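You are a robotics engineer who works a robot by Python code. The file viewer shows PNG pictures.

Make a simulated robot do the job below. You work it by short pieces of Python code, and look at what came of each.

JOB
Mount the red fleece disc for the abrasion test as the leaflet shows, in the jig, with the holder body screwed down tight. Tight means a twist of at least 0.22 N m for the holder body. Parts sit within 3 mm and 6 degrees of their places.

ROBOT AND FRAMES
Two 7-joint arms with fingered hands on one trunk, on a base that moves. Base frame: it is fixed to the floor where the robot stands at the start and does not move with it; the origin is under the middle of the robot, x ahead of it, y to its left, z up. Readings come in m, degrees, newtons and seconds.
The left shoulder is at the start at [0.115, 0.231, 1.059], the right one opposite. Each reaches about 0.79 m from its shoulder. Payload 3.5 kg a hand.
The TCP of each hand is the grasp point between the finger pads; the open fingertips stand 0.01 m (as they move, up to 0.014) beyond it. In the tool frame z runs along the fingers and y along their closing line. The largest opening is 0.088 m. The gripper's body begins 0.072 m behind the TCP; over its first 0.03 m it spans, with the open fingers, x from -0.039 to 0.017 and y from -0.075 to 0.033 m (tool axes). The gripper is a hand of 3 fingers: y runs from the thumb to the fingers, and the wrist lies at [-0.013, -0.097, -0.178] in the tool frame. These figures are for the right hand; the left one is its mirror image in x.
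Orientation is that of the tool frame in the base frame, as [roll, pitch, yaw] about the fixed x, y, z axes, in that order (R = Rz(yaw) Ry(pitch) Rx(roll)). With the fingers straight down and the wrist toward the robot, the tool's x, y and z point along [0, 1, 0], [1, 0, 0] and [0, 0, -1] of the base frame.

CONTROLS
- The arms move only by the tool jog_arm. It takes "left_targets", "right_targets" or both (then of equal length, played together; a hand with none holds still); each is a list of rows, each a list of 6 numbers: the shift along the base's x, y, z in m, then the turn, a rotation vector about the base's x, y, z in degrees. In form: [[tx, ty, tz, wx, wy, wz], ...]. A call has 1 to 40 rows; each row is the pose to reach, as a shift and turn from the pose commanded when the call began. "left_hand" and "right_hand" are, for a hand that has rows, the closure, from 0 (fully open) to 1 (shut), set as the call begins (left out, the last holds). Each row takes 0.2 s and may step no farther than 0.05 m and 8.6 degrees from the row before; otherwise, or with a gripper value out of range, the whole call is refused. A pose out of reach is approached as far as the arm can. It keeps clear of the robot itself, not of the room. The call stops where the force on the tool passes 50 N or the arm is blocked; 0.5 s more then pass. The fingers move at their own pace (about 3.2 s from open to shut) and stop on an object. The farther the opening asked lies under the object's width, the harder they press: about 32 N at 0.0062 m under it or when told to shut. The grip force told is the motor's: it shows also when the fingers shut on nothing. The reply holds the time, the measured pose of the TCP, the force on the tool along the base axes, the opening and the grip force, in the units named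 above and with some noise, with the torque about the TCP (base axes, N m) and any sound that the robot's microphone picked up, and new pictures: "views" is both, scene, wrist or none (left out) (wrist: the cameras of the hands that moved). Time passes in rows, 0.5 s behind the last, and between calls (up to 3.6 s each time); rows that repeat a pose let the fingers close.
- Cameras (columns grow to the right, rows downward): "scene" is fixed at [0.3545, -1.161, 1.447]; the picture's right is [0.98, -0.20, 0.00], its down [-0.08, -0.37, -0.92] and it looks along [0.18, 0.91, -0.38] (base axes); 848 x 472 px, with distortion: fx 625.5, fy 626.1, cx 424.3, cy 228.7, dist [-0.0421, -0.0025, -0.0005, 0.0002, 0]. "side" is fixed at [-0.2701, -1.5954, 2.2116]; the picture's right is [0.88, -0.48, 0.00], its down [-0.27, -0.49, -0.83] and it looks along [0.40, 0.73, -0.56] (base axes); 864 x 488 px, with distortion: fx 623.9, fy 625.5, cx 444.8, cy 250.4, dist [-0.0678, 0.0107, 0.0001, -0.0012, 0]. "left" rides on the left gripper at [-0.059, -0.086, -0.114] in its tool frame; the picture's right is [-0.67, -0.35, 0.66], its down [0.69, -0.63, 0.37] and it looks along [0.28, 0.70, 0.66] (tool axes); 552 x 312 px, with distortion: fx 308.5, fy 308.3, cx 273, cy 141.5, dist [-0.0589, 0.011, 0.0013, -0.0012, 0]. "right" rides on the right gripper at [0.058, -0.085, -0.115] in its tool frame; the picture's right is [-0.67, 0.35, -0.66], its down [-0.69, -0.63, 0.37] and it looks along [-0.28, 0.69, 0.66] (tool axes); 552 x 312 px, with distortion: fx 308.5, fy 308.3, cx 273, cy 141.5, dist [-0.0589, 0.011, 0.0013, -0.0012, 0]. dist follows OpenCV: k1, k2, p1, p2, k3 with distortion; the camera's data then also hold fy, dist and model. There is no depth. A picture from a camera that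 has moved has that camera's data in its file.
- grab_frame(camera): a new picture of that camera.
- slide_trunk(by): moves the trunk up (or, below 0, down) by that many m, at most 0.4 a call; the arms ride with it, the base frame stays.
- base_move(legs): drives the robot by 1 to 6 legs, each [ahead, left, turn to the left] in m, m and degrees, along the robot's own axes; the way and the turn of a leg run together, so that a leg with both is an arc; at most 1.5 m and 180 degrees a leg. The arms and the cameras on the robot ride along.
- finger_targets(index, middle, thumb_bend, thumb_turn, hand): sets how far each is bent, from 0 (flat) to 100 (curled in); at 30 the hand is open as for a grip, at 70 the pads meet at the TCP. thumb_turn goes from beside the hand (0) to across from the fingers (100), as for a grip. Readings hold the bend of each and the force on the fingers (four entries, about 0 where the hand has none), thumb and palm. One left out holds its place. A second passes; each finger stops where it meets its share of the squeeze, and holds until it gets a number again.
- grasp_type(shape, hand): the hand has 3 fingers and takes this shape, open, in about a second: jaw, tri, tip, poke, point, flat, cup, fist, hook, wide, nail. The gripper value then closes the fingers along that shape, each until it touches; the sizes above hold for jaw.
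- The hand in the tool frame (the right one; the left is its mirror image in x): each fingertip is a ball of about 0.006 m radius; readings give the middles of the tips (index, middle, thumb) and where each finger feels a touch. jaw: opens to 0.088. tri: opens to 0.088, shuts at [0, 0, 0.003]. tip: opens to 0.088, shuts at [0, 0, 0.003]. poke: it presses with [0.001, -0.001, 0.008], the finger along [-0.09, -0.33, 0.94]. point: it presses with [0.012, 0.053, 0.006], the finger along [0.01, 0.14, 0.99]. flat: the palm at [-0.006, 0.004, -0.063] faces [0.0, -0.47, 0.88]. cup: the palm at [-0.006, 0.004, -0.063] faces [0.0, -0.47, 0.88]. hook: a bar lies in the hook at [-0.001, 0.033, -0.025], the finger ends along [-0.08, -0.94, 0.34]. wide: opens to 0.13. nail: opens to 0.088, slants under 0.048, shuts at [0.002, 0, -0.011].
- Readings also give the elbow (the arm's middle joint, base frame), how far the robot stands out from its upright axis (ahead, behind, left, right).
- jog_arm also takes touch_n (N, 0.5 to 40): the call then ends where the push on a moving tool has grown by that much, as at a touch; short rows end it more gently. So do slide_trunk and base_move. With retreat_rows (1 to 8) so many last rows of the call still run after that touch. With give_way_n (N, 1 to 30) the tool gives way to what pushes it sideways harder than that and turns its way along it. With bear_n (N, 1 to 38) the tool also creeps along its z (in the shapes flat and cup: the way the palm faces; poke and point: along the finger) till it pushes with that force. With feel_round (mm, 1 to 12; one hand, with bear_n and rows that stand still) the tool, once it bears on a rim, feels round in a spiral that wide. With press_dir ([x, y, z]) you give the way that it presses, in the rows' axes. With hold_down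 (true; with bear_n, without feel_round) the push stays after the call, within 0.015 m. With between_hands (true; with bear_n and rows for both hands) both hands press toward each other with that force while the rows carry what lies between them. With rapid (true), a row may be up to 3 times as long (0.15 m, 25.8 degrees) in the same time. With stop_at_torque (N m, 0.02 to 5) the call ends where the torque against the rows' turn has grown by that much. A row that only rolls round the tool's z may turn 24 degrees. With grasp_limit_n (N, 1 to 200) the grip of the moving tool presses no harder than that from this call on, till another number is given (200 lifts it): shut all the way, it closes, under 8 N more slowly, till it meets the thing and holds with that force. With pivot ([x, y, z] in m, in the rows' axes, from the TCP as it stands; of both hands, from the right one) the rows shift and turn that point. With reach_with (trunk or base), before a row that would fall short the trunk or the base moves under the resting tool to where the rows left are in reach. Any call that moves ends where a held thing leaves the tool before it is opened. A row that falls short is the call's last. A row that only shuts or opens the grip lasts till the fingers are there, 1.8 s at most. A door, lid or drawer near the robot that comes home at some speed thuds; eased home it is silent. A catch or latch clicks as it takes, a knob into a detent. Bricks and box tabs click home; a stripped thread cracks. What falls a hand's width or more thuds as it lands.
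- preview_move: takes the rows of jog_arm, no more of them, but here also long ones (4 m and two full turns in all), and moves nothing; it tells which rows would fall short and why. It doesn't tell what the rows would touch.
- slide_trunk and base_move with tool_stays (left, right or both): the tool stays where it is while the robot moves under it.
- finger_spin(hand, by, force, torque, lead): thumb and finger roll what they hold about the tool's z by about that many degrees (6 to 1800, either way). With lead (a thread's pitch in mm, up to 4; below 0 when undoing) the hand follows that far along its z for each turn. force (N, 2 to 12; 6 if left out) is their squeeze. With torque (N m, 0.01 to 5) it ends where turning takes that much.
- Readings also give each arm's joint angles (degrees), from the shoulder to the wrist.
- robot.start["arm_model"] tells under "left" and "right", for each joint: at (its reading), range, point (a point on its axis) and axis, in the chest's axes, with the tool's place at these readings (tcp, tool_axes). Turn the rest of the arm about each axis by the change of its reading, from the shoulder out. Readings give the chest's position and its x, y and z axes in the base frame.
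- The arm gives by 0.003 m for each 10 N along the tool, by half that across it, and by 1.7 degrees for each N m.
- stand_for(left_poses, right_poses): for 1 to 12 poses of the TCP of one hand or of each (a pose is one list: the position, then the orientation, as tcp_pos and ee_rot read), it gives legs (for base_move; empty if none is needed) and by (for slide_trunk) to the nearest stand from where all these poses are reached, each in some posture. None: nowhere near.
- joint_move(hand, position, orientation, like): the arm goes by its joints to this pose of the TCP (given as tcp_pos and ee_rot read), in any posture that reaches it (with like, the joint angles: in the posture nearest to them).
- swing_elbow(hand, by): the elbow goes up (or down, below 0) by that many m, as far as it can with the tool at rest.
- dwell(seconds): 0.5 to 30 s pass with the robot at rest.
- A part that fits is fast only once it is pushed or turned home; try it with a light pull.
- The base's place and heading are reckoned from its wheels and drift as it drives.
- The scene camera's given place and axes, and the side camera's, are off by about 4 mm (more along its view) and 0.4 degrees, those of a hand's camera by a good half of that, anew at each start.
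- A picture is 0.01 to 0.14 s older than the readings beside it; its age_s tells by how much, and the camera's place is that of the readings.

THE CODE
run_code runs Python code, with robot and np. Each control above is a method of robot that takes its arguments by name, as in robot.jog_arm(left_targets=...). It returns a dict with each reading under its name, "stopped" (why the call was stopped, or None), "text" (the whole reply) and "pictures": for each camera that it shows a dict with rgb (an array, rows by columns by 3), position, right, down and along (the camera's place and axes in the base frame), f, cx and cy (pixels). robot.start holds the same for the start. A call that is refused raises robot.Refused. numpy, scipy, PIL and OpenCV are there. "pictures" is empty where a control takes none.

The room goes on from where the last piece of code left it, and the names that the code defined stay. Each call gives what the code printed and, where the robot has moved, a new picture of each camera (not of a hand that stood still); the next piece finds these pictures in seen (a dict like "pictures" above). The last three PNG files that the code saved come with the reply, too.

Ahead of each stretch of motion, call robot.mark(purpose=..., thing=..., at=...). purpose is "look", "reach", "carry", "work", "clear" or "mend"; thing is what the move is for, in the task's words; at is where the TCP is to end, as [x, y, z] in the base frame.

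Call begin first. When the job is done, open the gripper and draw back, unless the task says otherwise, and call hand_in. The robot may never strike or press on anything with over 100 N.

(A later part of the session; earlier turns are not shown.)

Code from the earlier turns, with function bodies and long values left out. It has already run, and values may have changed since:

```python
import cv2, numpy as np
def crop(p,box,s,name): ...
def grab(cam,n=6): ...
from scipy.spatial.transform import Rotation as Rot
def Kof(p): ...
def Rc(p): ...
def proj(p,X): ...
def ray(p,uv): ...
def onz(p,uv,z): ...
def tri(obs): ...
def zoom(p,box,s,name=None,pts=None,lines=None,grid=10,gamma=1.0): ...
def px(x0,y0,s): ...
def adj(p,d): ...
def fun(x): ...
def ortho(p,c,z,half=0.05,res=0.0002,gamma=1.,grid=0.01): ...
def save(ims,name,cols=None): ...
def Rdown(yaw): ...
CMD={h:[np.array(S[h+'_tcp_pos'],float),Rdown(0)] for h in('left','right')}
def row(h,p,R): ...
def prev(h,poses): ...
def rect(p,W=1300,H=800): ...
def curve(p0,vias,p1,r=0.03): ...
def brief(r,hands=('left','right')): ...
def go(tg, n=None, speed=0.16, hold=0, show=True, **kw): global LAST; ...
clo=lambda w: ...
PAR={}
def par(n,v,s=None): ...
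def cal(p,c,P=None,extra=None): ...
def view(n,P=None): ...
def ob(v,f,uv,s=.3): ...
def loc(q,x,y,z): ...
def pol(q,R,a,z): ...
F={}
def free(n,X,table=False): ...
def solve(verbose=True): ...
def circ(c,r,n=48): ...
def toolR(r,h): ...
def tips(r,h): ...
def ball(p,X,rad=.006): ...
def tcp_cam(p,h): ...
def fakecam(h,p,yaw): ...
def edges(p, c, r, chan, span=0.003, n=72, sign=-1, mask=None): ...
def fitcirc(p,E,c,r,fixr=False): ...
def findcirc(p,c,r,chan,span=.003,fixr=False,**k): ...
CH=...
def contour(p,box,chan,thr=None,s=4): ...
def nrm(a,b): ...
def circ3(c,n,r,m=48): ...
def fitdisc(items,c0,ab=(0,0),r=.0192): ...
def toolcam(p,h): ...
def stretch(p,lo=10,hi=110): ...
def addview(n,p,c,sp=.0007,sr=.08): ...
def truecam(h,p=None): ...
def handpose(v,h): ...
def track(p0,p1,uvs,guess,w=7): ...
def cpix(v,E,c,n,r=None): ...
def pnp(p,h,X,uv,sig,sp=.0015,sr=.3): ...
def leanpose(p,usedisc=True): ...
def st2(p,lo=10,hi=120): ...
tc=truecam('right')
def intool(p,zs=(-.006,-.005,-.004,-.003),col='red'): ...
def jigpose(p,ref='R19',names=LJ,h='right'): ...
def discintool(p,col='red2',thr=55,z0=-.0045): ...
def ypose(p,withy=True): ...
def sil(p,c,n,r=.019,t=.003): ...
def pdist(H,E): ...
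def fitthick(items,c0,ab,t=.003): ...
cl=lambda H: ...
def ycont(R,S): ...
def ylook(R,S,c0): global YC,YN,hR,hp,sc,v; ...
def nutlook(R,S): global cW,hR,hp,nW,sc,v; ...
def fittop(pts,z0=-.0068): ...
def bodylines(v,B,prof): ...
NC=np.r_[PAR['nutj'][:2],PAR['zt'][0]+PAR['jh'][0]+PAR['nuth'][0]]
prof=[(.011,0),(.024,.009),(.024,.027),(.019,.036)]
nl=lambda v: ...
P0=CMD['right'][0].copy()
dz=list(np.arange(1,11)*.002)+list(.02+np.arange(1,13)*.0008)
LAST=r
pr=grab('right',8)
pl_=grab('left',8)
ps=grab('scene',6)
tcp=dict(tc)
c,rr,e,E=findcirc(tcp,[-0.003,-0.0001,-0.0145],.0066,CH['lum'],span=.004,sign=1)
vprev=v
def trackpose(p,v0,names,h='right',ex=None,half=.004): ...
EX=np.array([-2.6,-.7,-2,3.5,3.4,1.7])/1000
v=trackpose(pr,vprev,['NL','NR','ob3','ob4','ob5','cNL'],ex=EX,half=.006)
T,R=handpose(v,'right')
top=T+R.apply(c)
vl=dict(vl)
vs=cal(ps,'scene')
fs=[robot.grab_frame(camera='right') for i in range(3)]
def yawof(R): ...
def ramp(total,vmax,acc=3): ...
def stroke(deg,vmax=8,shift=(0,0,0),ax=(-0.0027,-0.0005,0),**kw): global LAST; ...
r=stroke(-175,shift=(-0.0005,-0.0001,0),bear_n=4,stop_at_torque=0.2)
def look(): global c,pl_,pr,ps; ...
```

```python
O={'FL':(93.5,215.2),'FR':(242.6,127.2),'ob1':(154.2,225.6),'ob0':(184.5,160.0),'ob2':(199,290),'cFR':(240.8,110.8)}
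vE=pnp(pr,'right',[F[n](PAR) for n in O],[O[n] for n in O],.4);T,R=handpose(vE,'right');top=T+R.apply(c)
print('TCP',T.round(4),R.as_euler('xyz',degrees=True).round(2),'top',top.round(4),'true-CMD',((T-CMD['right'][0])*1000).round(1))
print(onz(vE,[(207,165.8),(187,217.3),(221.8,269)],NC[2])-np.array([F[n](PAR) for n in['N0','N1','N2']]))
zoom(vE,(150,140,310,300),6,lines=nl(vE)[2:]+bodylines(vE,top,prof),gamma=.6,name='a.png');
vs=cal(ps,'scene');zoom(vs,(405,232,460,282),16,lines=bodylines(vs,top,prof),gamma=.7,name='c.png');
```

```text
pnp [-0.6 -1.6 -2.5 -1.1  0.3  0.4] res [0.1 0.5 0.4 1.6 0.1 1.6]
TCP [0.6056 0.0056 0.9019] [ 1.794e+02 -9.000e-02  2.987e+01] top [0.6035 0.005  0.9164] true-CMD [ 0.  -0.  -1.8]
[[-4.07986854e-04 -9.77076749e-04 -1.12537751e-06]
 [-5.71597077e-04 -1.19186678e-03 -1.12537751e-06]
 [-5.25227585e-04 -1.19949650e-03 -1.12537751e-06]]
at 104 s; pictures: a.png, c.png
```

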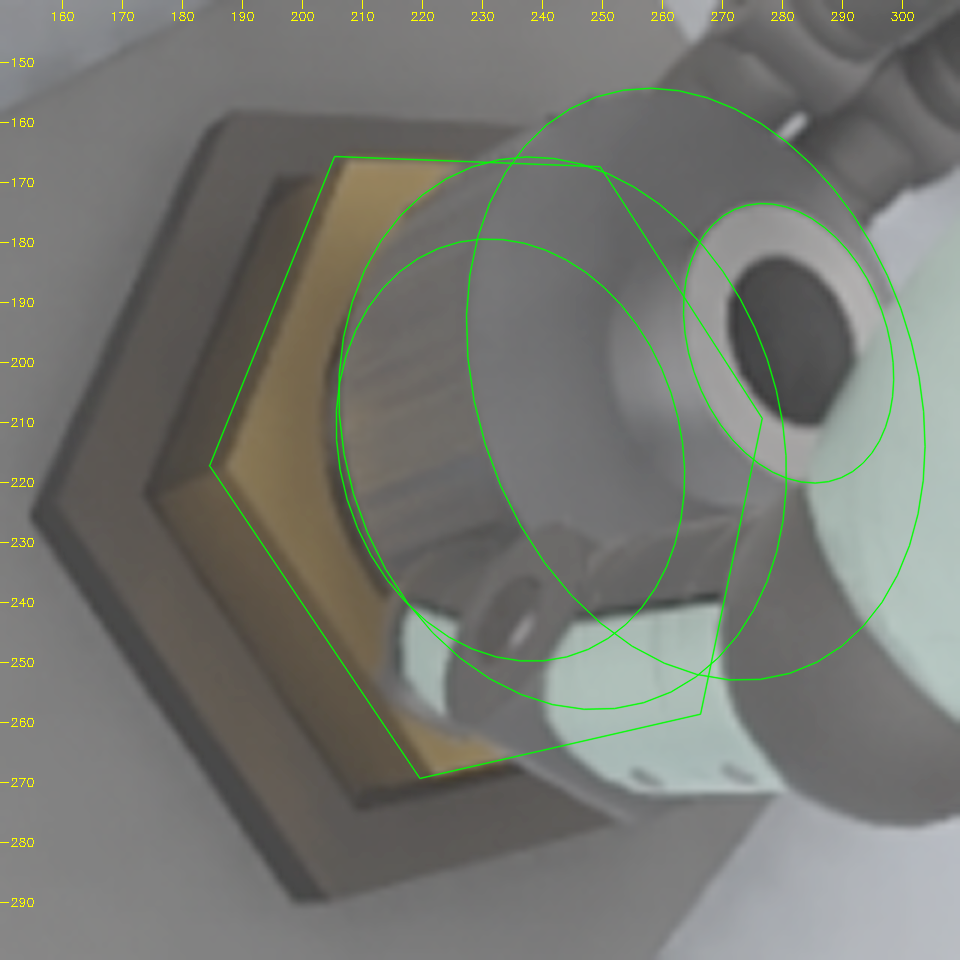

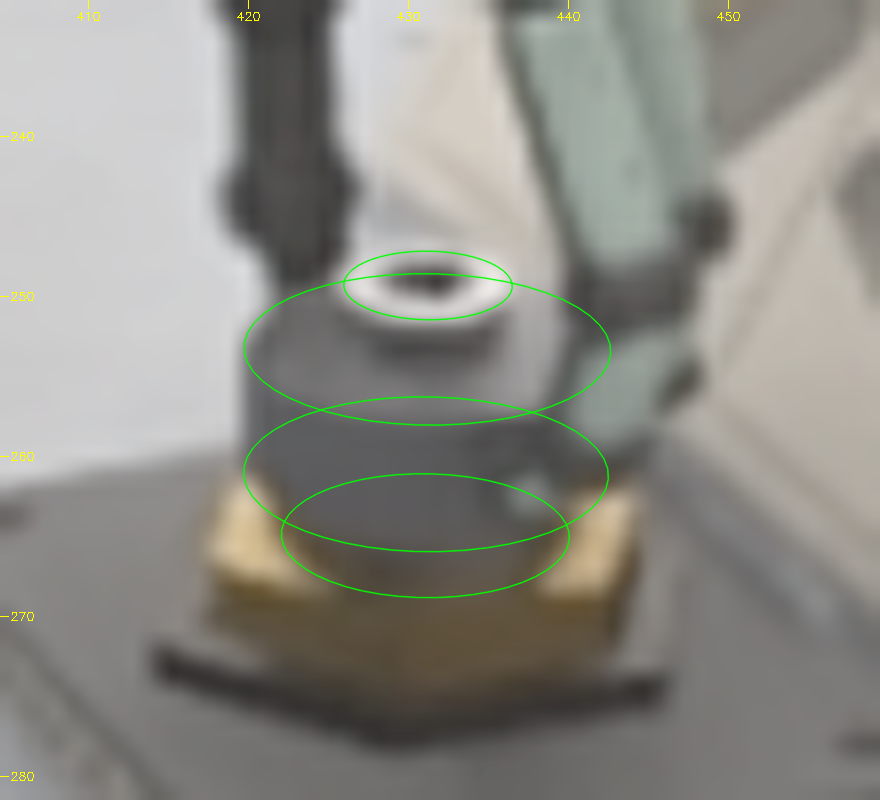

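```python
AX=(-0.0032,-0.0005,0)
def stroke(deg,vmax=8,shift=(0,0,0),ax=AX,pre=0,**kw):
    global LAST
    R0=CMD['right'][1];piv=R0.apply(ax);us=ramp(deg,vmax);sh=np.array(shift,float)
    rows=[[0.]*6]*pre+[[float(x) for x in np.r_[sh*min(1,(i+1)/3),0,0,deg*u]] for i,u in enumerate(us)]
    r=robot.jog_arm(right_targets=rows,pivot=[float(x) for x in piv],**kw);LAST=r
    d=(yawof(toolR(r,'right'))-yawof(R0)+.2) if r['stopped'] else deg
    Q=Rot.from_euler('z',d,degrees=True)
    p=CMD['right'][0]+piv+sh-Q.apply(piv);p[2]=r['right_tcp_pos'][2]+.0013
    CMD['right']=[p,Q*R0];brief(r,['right']);print('turned',round(d,1),'CMD',p.round(4),round(yawof(CMD['right'][1]),1))
    return r
robot.mark(purpose='reach',thing='holder body',at=[0.6003,0.0040,0.902])
r=stroke(175,vmax=8.4,shift=(0.001,0.0006,-0.0005),pre=1,right_hand=float(clo(.058)))
pr=grab('right',6);tcp=dict(tc);tcp['rgb']=pr['rgb']
c,rr,e,E=findcirc(tcp,[-0.003,-0.0001,-0.0145],.0066,CH['lum'],span=.004,sign=1);print('hole',c,rr,e)
if not r['stopped'] and np.hypot(c[0]+.0027,c[1]+.0005)<.002:
    robot.mark(purpose='work',thing='holder body',at=[0.6065,0.0062,0.901])
    r=stroke(-175,pre=1,right_hand=1.0,grasp_limit_n=15,bear_n=4,stop_at_torque=0.18)
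look()
```

```text
t 110.9 stopped: None
right {'tcp_pos': [0.6014, 0.0038, 0.9013], 'ee_rot': [179.8, -0.6, -155.1], 'wrist_force': [0.4, -0.1, 0.6], 'wrist_torque': [-0.03, -0.02, 0.01], 'width': 0.0603, 'finger_force': 0.0, 'shape': 'jaw', 'bend': [44.0, 44.0, 42.0, 99.0], 'finger forces': [0.0, 0.1, 0.0, 0.1, 0.0, 0.0], 'fingertips': [[0.0057, 0.036, 0.0046], [-0.0095, 0.0349, 0.0048], [0.0004, -0.035, 0.0031]], 'joint angles': [96.2, 24.6, -45.9, 49.3, 140.0, -113.9, -32.5], 'elbow': [0.4174, -0.2357, 1.0194]}
  >> right joints allow a turn about the tool's z of [190.0, -20.0]
turned 175 CMD [0.6004 0.0042 0.9026] 115.0
hole [-0.00276956  0.00100574 -0.0145    ] 0.00679250415993329 6.87772512430393e-05
t 117.8 stopped: None
right {'tcp_pos': [0.6077, 0.0064, 0.8984], 'ee_rot': [179.7, 0.0, 29.7], 'wrist_force': [0.9, -1.9, 4.1], 'wrist_torque': [-0.02, 0.01, 0.02], 'width': 0.0385, 'finger_force': 14.8, 'shape': 'jaw', 'bend': [54.0, 52.0, 55.0, 100.0], 'finger forces': [8.7, 7.1, 0.0, 0.0, 14.3, 0.0], 'fingertips': [[0.0051, 0.0244, 0.003], [-0.0092, 0.025, 0.0029], [0.0, -0.0276, 0.0025]], 'touch': [[0.0044, 0.0215, 0.0035], [-0.0083, 0.0221, 0.0028], [0.0001, -0.024, 0.0016]], 'joint angles': [118.8, 18.3, -90.0, 62.5, 125.8, -130.5, 172.9], 'elbow': [0.4069, -0.1695, 1.1123]}
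  >> right joints allow a turn about the tool's z of [10.0, -190.0]
turned -175 CMD [0.6065 0.0062 0.8997] -60.0
hole in tool [-0.0042  0.0016 -0.0145] 0.0069 6e-05
at 118 s; pictures: scene, right, side, a.png, b.png, c.png
```

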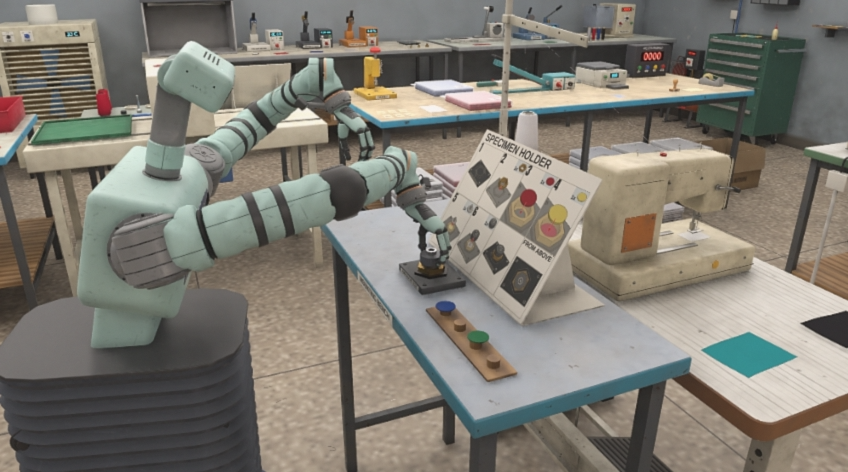

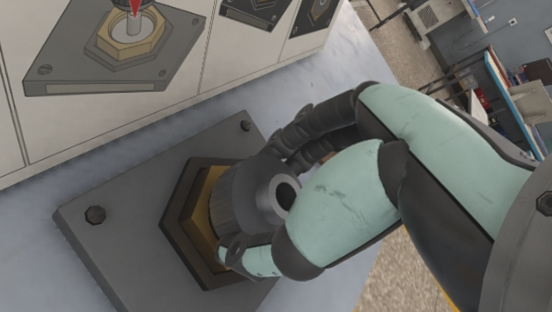

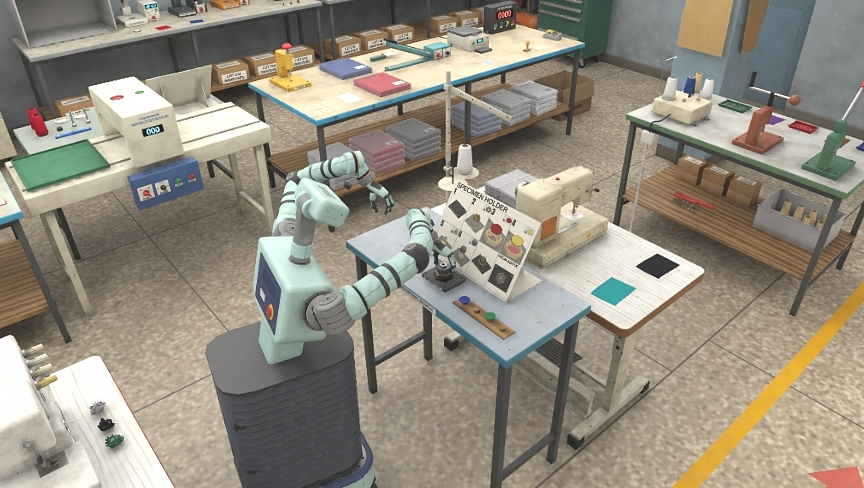

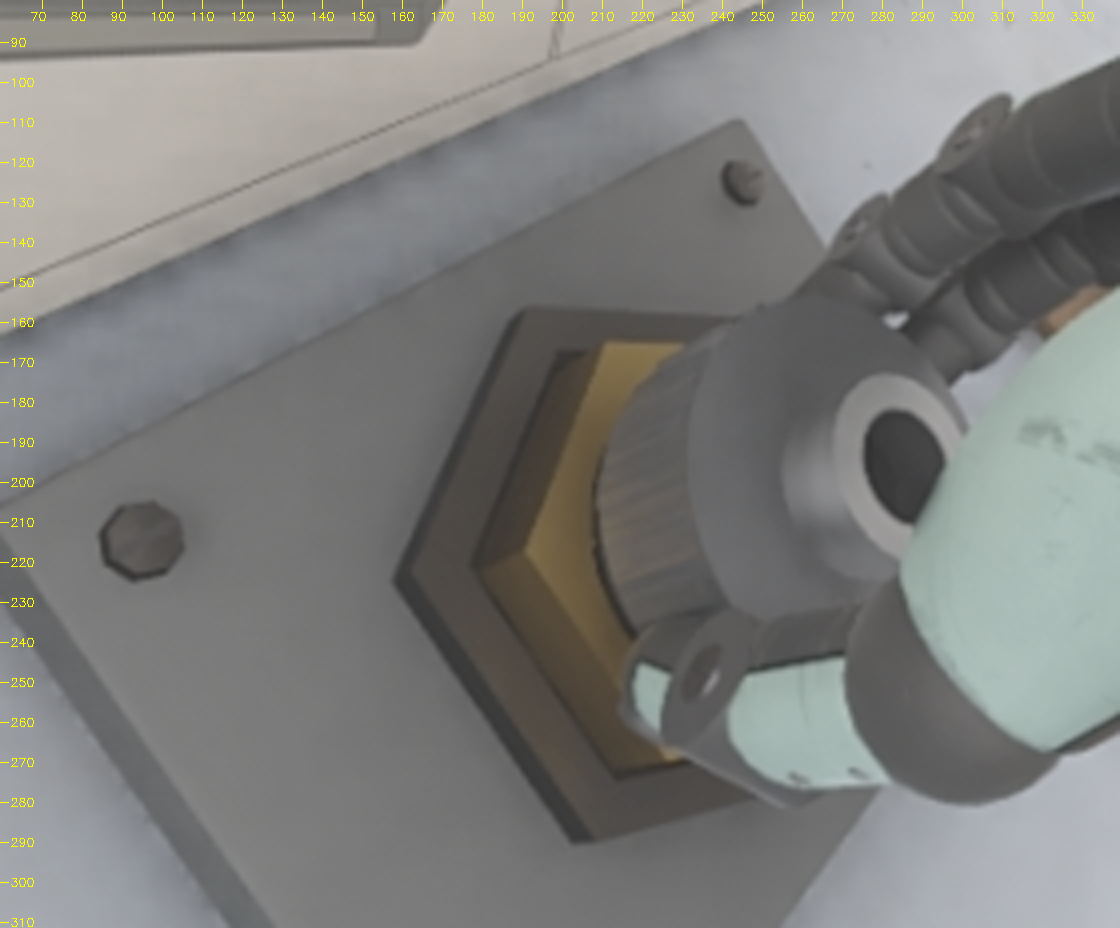

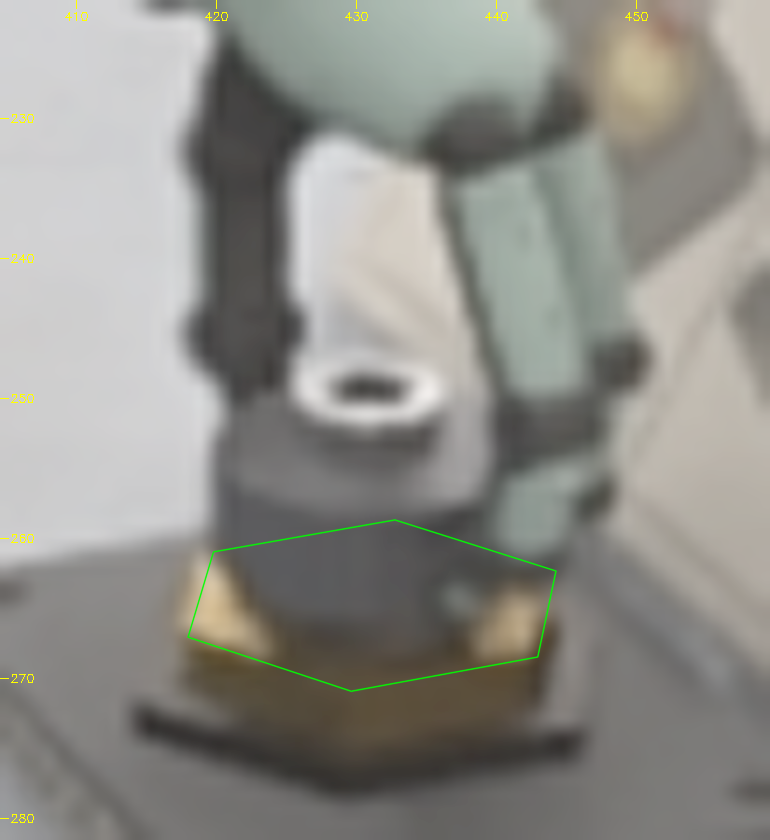

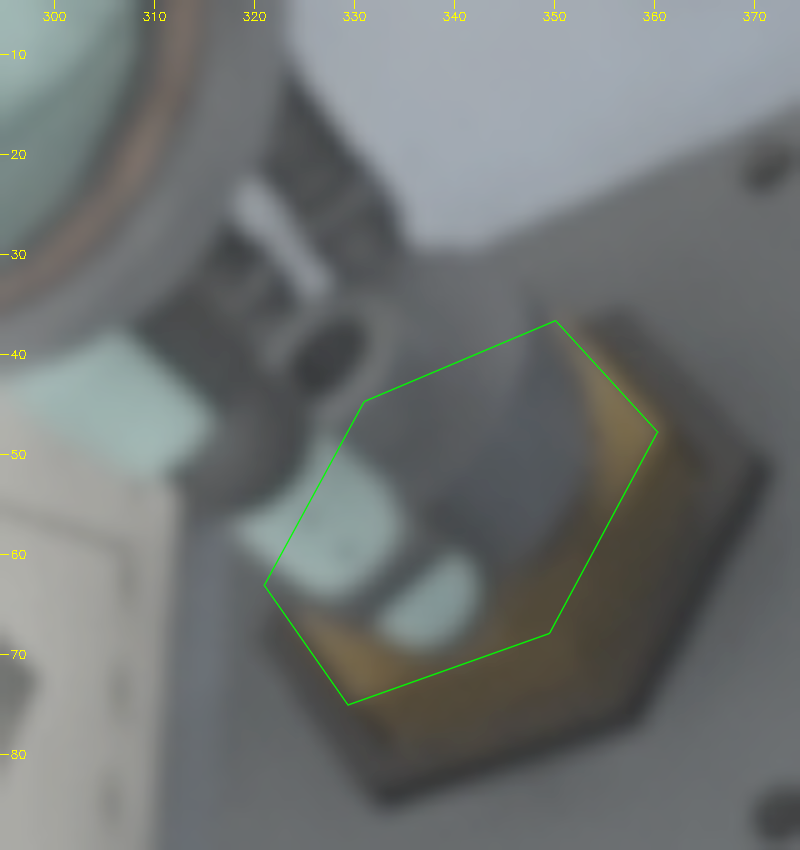

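```python
EXE=np.array([-.6,-1.6,-2.5,-1.1,.3,.4])/1000
def measE():
    v=trackpose(pr,vE,['FL','FR','ob0','ob1','ob2','cFR'],ex=EXE,half=.006);T,R=handpose(v,'right')
    print('TCP',T.round(4),R.as_euler('xyz',degrees=True).round(2))
    # nut corners
    sh=[]
    for n in['N0','N1']:
        x=F[n](PAR)+[-.0005,-.0011,0]
        a=cv2.cvtColor(ortho(vE,x,x[2],half=.003,res=.0001,grid=0),cv2.COLOR_RGB2GRAY);b=cv2.cvtColor(ortho(v,x,x[2],half=.0055,res=.0001,grid=0),cv2.COLOR_RGB2GRAY)
        m=cv2.matchTemplate(b,a,cv2.TM_CCOEFF_NORMED);i,j=np.unravel_index(m.argmax(),m.shape);k=(m.shape[0]-1)/2;sh.append([-(i-k)*.0001,-(j-k)*.0001])
    print('nut shift vs E',np.round(sh,4).tolist())
    ax=np.array([.6035,.0050])+np.mean(sh,0)
    q=T+R.apply(c);d=q-v['position'];t=((ax-v['position'][:2])@d[:2])/(d[:2]@d[:2]);print('top',(v['position']+t*d).round(4),'axis',ax.round(4))
    return v
v=measE()
```

```text
pnp [-1.  -2.2 -2.1 -1.3  1.   2.4] res [0.2 0.1 0.1 0.1 0.1 0.1]
pnp [-0.9 -2.2 -1.8 -0.8  1.3  2.2] res [0.1 0.1 0.1 0.  0.1 0.1]
[1.   0.99 1.   1.   1.   0.99]
TCP [0.6059 0.0054 0.8981] [ 1.7965e+02 -9.0000e-02  2.9780e+01]
nut shift vs E [[-0.0003, 0.0003], [-0.0003, 0.0004]]
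top [0.6033 0.0053 0.9157] axis [0.6032 0.0054]
at 118 s; pictures: none, as the robot has not moved
```

```python
def cycle(up):
    global pr,c
    z=CMD['right'][0][2]
    robot.mark(purpose='reach',thing='holder body',at=[0.6004,0.0042,float(z+up)])
    r=stroke(175,vmax=8.4,shift=(0,0,up),pre=1,right_hand=float(clo(.058)))
    if r['stopped']: return r
    robot.mark(purpose='work',thing='holder body',at=[0.6065,0.0062,float(z+up-.003)])
    return stroke(-175,pre=1,right_hand=1.0,grasp_limit_n=15,bear_n=3,stop_at_torque=0.16)
r=cycle(0.003)
look()
if not r['stopped']: v=measE()
```

```text
t 124.5 stopped: None
right {'tcp_pos': [0.6001, 0.006, 0.8987], 'ee_rot': [179.8, -0.1, -154.9], 'wrist_force': [0.4, 0.2, -0.1], 'wrist_torque': [-0.01, -0.01, -0.03], 'width': 0.0575, 'finger_force': 0.1, 'shape': 'jaw', 'bend': [43.0, 43.0, 45.0, 99.0], 'finger forces': [0.1, 0.0, 0.0, 0.0, 0.0, 0.1], 'fingertips': [[0.0051, 0.0352, 0.0042], [-0.009, 0.0351, 0.0034], [0.0006, -0.0357, 0.0023]], 'joint angles': [96.3, 25.3, -47.9, 49.8, 140.7, -112.1, -33.8], 'elbow': [0.4159, -0.2348, 1.0262]}
  >> right joints allow a turn about the tool's z of [190.0, -20.0]
turned 175 CMD [0.6004 0.0042 0.9   ] 115.0
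t 131.5 stopped: None
right {'tcp_pos': [0.6073, 0.0066, 0.8983], 'ee_rot': [179.7, 0.0, 29.7], 'wrist_force': [1.3, -1.5, 1.5], 'wrist_torque': [-0.02, -0.04, 0.06], 'width': 0.0383, 'finger_force': 15.3, 'shape': 'jaw', 'bend': [53.0, 52.0, 52.0, 100.0], 'finger forces': [9.3, 6.0, 0.1, 0.0, 13.2, 0.1], 'fingertips': [[0.0049, 0.0252, 0.0035], [-0.0087, 0.0252, 0.0029], [-0.0011, -0.0284, 0.0031]], 'touch': [[0.0045, 0.0207, 0.0041], [-0.0078, 0.0222, 0.0031], [0.0003, -0.0249, 0.003]], 'joint angles': [119.6, 18.2, -91.9, 62.6, 126.2, -128.4, 171.8], 'elbow': [0.4022, -0.1663, 1.1196]}
  >> right joints allow a turn about the tool's z of [10.0, -190.0]
turned -175 CMD [0.6065 0.0062 0.8996] -60.0
hole in tool [-0.0037  0.0017 -0.0145] 0.0069 5e-05
pnp [-1.1 -2.6 -0.5 -0.7  2.3  2.3] res [0.1 0.1 0.1 0.1 0.1 0.2]
pnp [-1.3 -2.5 -0.5 -0.9  1.6  3. ] res [0.1 0.  0.2 0.1 0.1 0.2]
[0.99 0.99 1.   1.   1.   0.99]
TCP [0.6056 0.0056 0.8974] [1.7962e+02 2.0000e-02 2.9920e+01]
nut shift vs E [[-0.0, 0.0004], [0.0002, 0.0006]]
top [0.6035 0.0055 0.9149] axis [0.6036 0.0055]
at 132 s; pictures: scene, side, a.png, b.png, c.png
```

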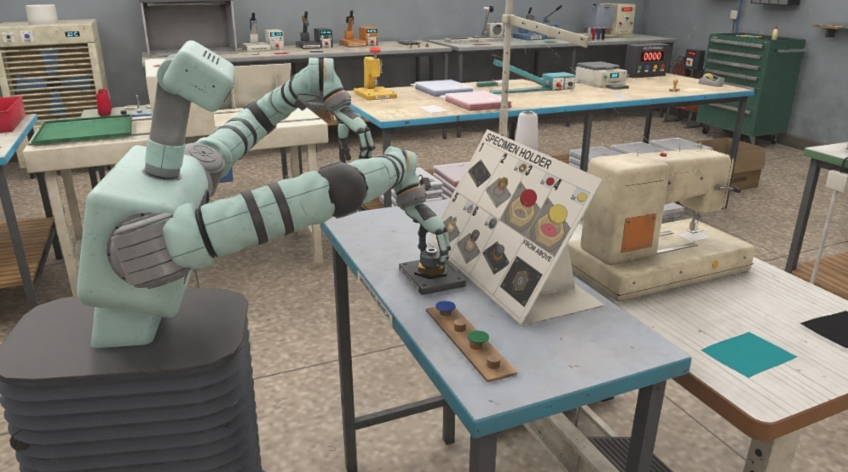

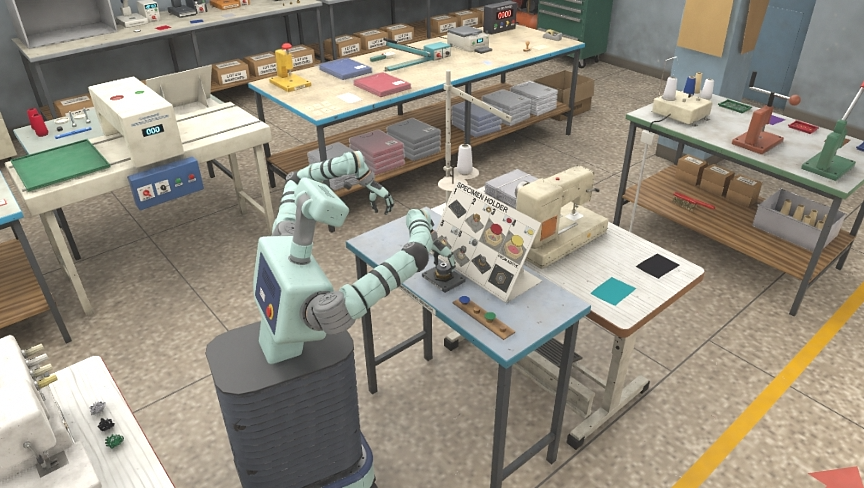

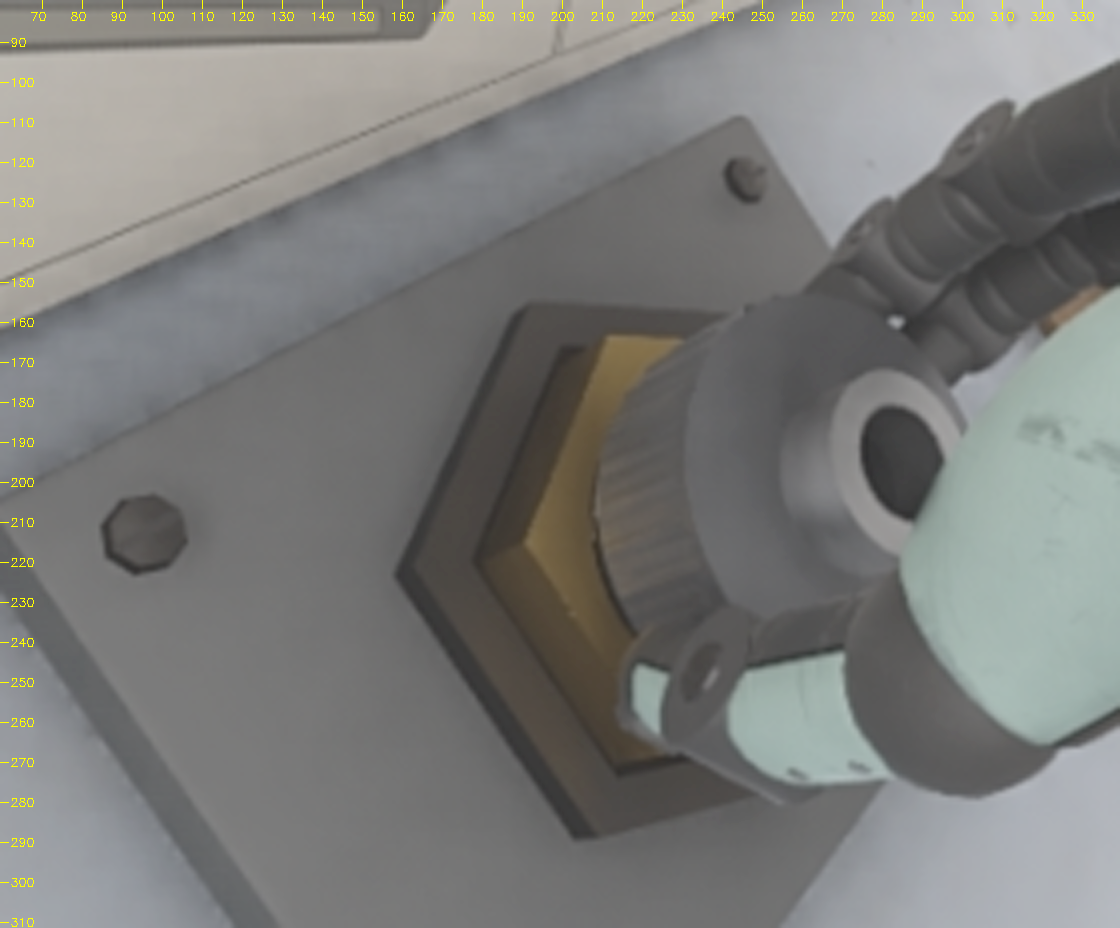

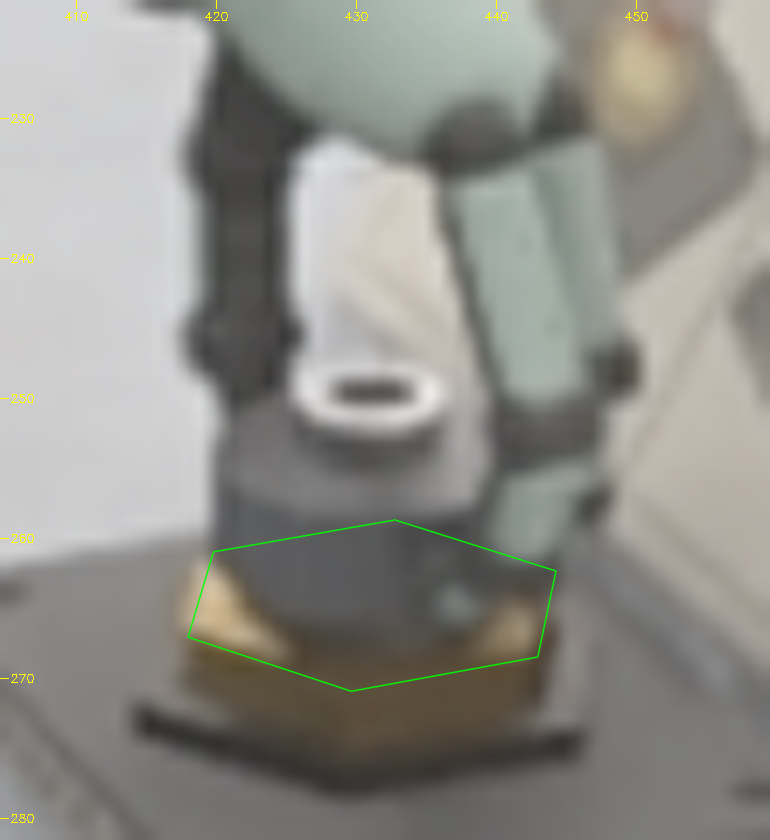

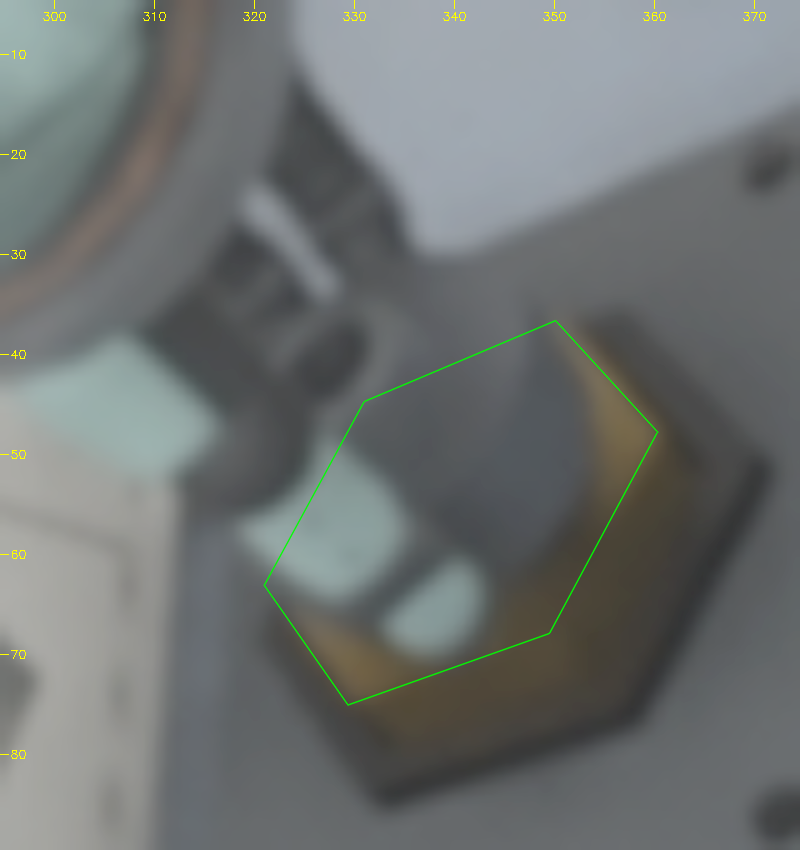

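```python
r=cycle(0.0035)
look()
if not r['stopped']: v=measE()
```

```text
t 137.9 stopped: None
right {'tcp_pos': [0.6009, 0.0037, 0.9011], 'ee_rot': [179.8, -0.3, -155.1], 'wrist_force': [0.1, 0.0, -0.2], 'wrist_torque': [0.01, -0.01, -0.02], 'width': 0.0595, 'finger_force': 0.1, 'shape': 'jaw', 'bend': [43.0, 44.0, 43.0, 99.0], 'finger forces': [0.0, 0.0, 0.0, 0.0, 0.0, 0.0], 'fingertips': [[0.0048, 0.0356, 0.004], [-0.01, 0.0346, 0.0046], [0.0002, -0.0359, 0.0029]], 'joint angles': [96.9, 25.7, -49.1, 49.9, 141.7, -111.4, -34.0], 'elbow': [0.4176, -0.2371, 1.0286]}
  >> right joints allow a turn about the tool's z of [190.0, -20.0]
turned 175 CMD [0.6004 0.0042 0.9024] 115.0
t 145.5 stopped: None
right {'tcp_pos': [0.6068, 0.0057, 0.8972], 'ee_rot': [179.8, 0.0, 29.7], 'wrist_force': [3.2, -3.2, 2.3], 'wrist_torque': [-0.05, -0.07, 0.04], 'width': 0.0385, 'finger_force': 15.0, 'shape': 'jaw', 'bend': [54.0, 53.0, 55.0, 100.0], 'finger forces': [10.6, 6.0, 0.1, 0.0, 12.9, 0.0], 'fingertips': [[0.0064, 0.0237, 0.0028], [-0.0091, 0.0252, 0.0027], [0.0001, -0.0282, 0.0026]], 'touch': [[0.0051, 0.0214, 0.003], [-0.0083, 0.022, 0.0034], [-0.0011, -0.0254, 0.0023]], 'joint angles': [120.4, 18.2, -93.1, 62.5, 126.7, -127.2, 171.1], 'elbow': [0.4053, -0.1615, 1.1222]}
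  >> right joints allow a turn about the tool's z of [10.0, -190.0]
turned -175 CMD [0.6065 0.0062 0.8985] -60.0
hole in tool [-0.0044  0.0017 -0.0145] 0.0069 4e-05
pnp [-0.4 -1.  -1.4 -0.1  1.   3.2] res [0.2 0.1 0.1 0.1 0.2 0.1]
pnp [-0.5 -1.  -1.4 -0.   1.1  3.2] res [0.2 0.1 0.1 0.1 0.1 0.1]
[0.99 0.99 1.   1.   1.   0.99]
TCP [0.606  0.0058 0.8968] [1.7968e+02 4.0000e-02 2.9820e+01]
nut shift vs E [[-0.0002, 0.0003], [-0.0002, 0.0003]]
top [0.6033 0.0053 0.9143] axis [0.6033 0.0053]
at 145 s; pictures: scene, side, a.png, b.png, c.png
```

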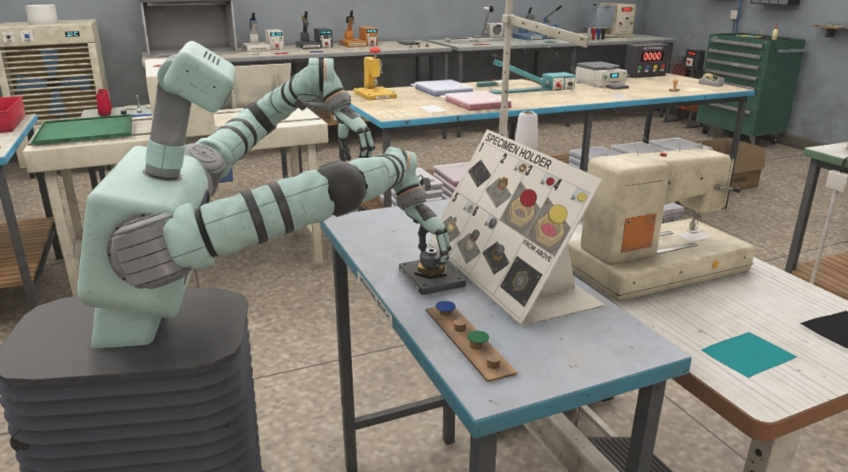

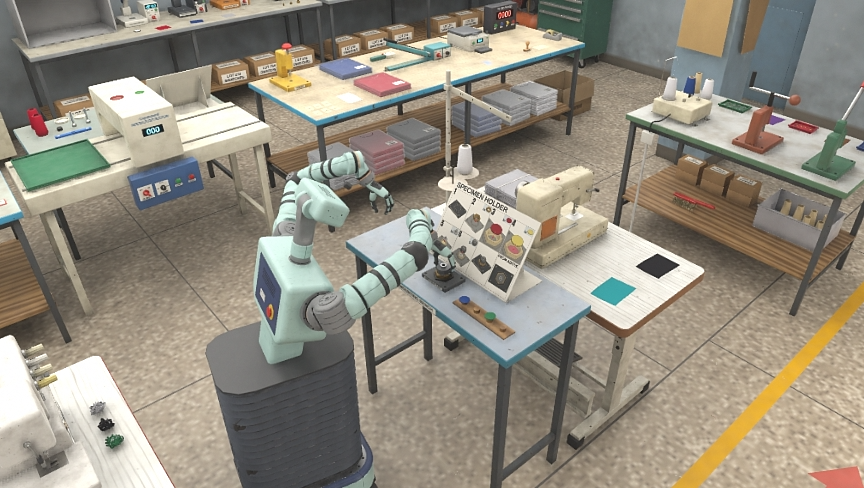

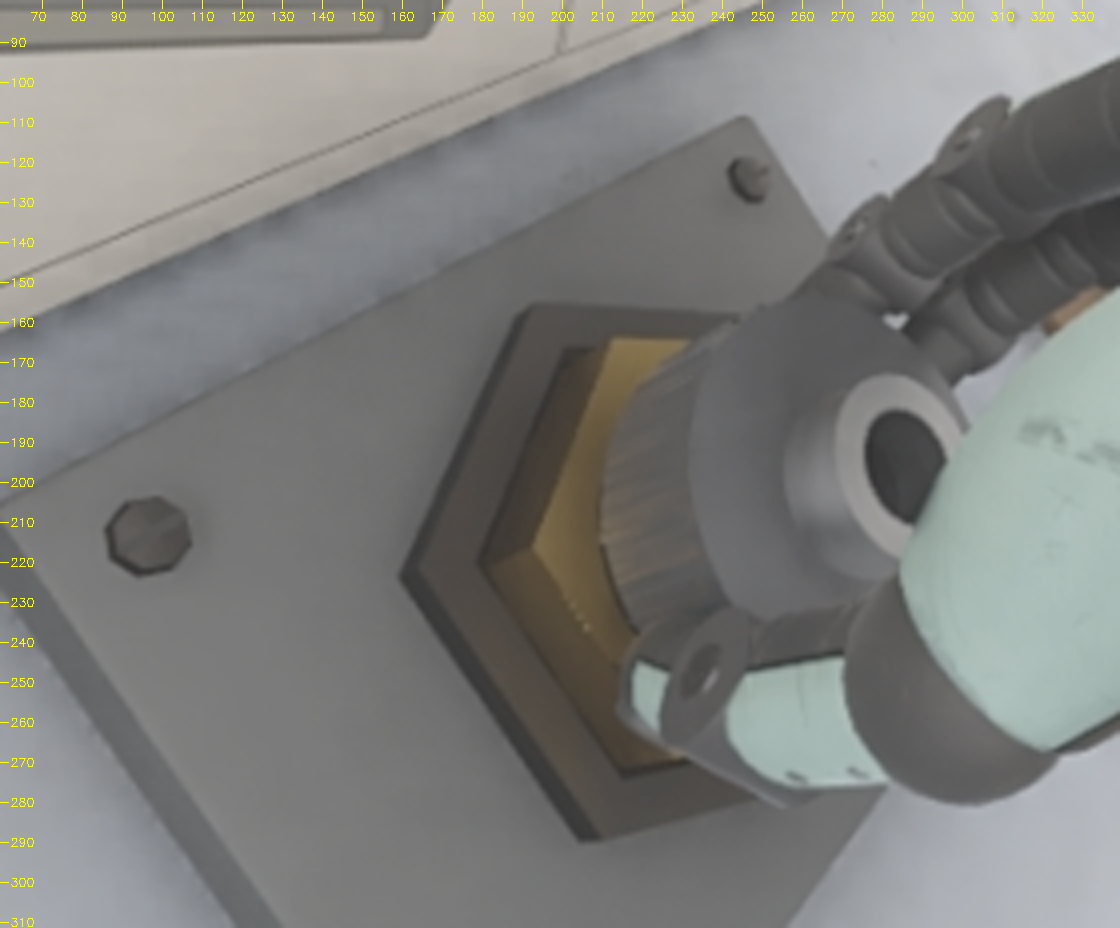

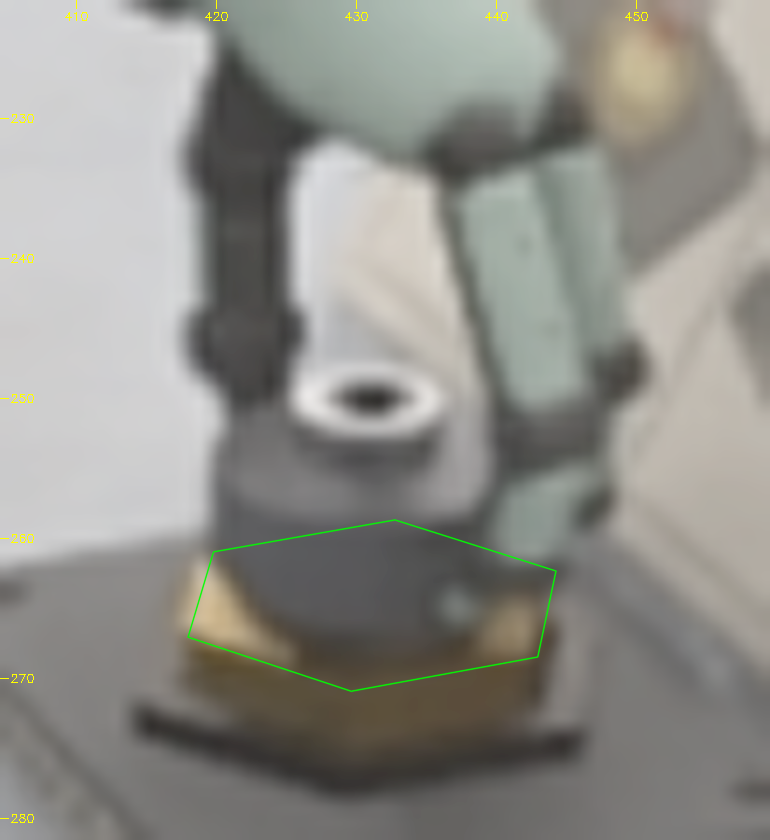

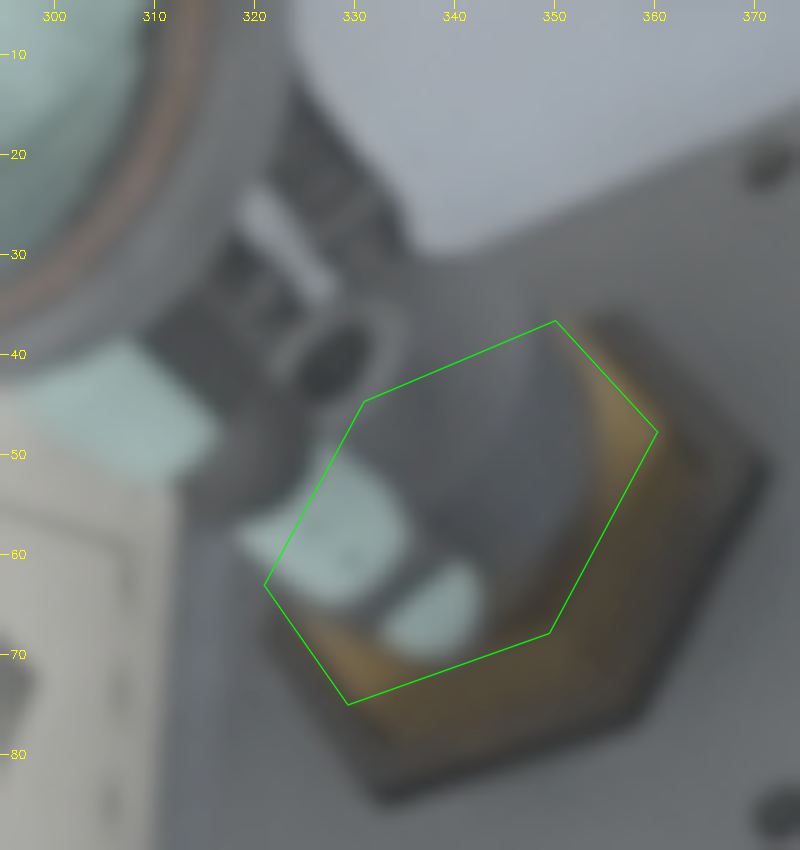

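```python
r=cycle(0.0035)
look()
if not r['stopped']: v=measE()
```

```text
t 152.2 stopped: None
right {'tcp_pos': [0.6005, 0.0038, 0.8987], 'ee_rot': [179.8, -0.2, -155.3], 'wrist_force': [1.4, -0.7, -1.0], 'wrist_torque': [0.03, -0.03, 0.01], 'width': 0.0573, 'finger_force': 0.0, 'shape': 'jaw', 'bend': [44.0, 44.0, 44.0, 99.0], 'finger forces': [0.0, 0.0, 0.0, 0.1, 0.1, 0.0], 'fingertips': [[0.0048, 0.0337, 0.0038], [-0.0102, 0.0345, 0.003], [0.0005, -0.0362, 0.002]], 'joint angles': [96.7, 25.9, -49.2, 50.4, 141.3, -110.9, -34.0], 'elbow': [0.416, -0.2419, 1.024]}
  >> right joints allow a turn about the tool's z of [190.0, -20.0]
turned 175 CMD [0.6004 0.0042 0.9   ] 115.0
t 159.0 stopped: None
right {'tcp_pos': [0.6066, 0.0067, 0.8975], 'ee_rot': [179.7, 0.1, 29.6], 'wrist_force': [0.3, -0.7, 2.8], 'wrist_torque': [0.0, 0.06, 0.07], 'width': 0.0379, 'finger_force': 15.0, 'shape': 'jaw', 'bend': [53.0, 52.0, 54.0, 100.0], 'finger forces': [9.4, 6.2, 0.0, 0.0, 14.4, 0.0], 'fingertips': [[0.0062, 0.0241, 0.0032], [-0.0093, 0.0259, 0.0042], [-0.0002, -0.0271, 0.0031]], 'touch': [[0.0051, 0.0204, 0.0025], [-0.0079, 0.021, 0.0045], [-0.0014, -0.0236, 0.0026]], 'joint angles': [120.6, 17.9, -93.4, 62.0, 127.0, -127.0, 171.0], 'elbow': [0.4033, -0.1631, 1.1185]}
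  >> right joints allow a turn about the tool's z of [10.0, -190.0]
turned -175 CMD [0.6065 0.0062 0.8988] -60.0
hole in tool [-0.0034  0.0013 -0.0145] 0.0068 5e-05
pnp [-0.5 -1.2 -1.7  0.4  0.  -0.3] res [0.2 0.1 0.2 0.1 0.1 0.1]
pnp [-0.5 -1.1 -1.7 -0.1  0.3 -0.2] res [0.2 0.2 0.2 0.1 0.1 0.1]
[0.99 0.99 1.   1.   1.   0.99]
TCP [0.6059 0.0065 0.8975] [179.7   -0.    29.57]
nut shift vs E [[0.0003, -0.0003], [0.0008, 0.0002]]
top [0.6037 0.005  0.9132] axis [0.6041 0.005 ]
at 159 s; pictures: scene, side, a.png, b.png, c.png
```

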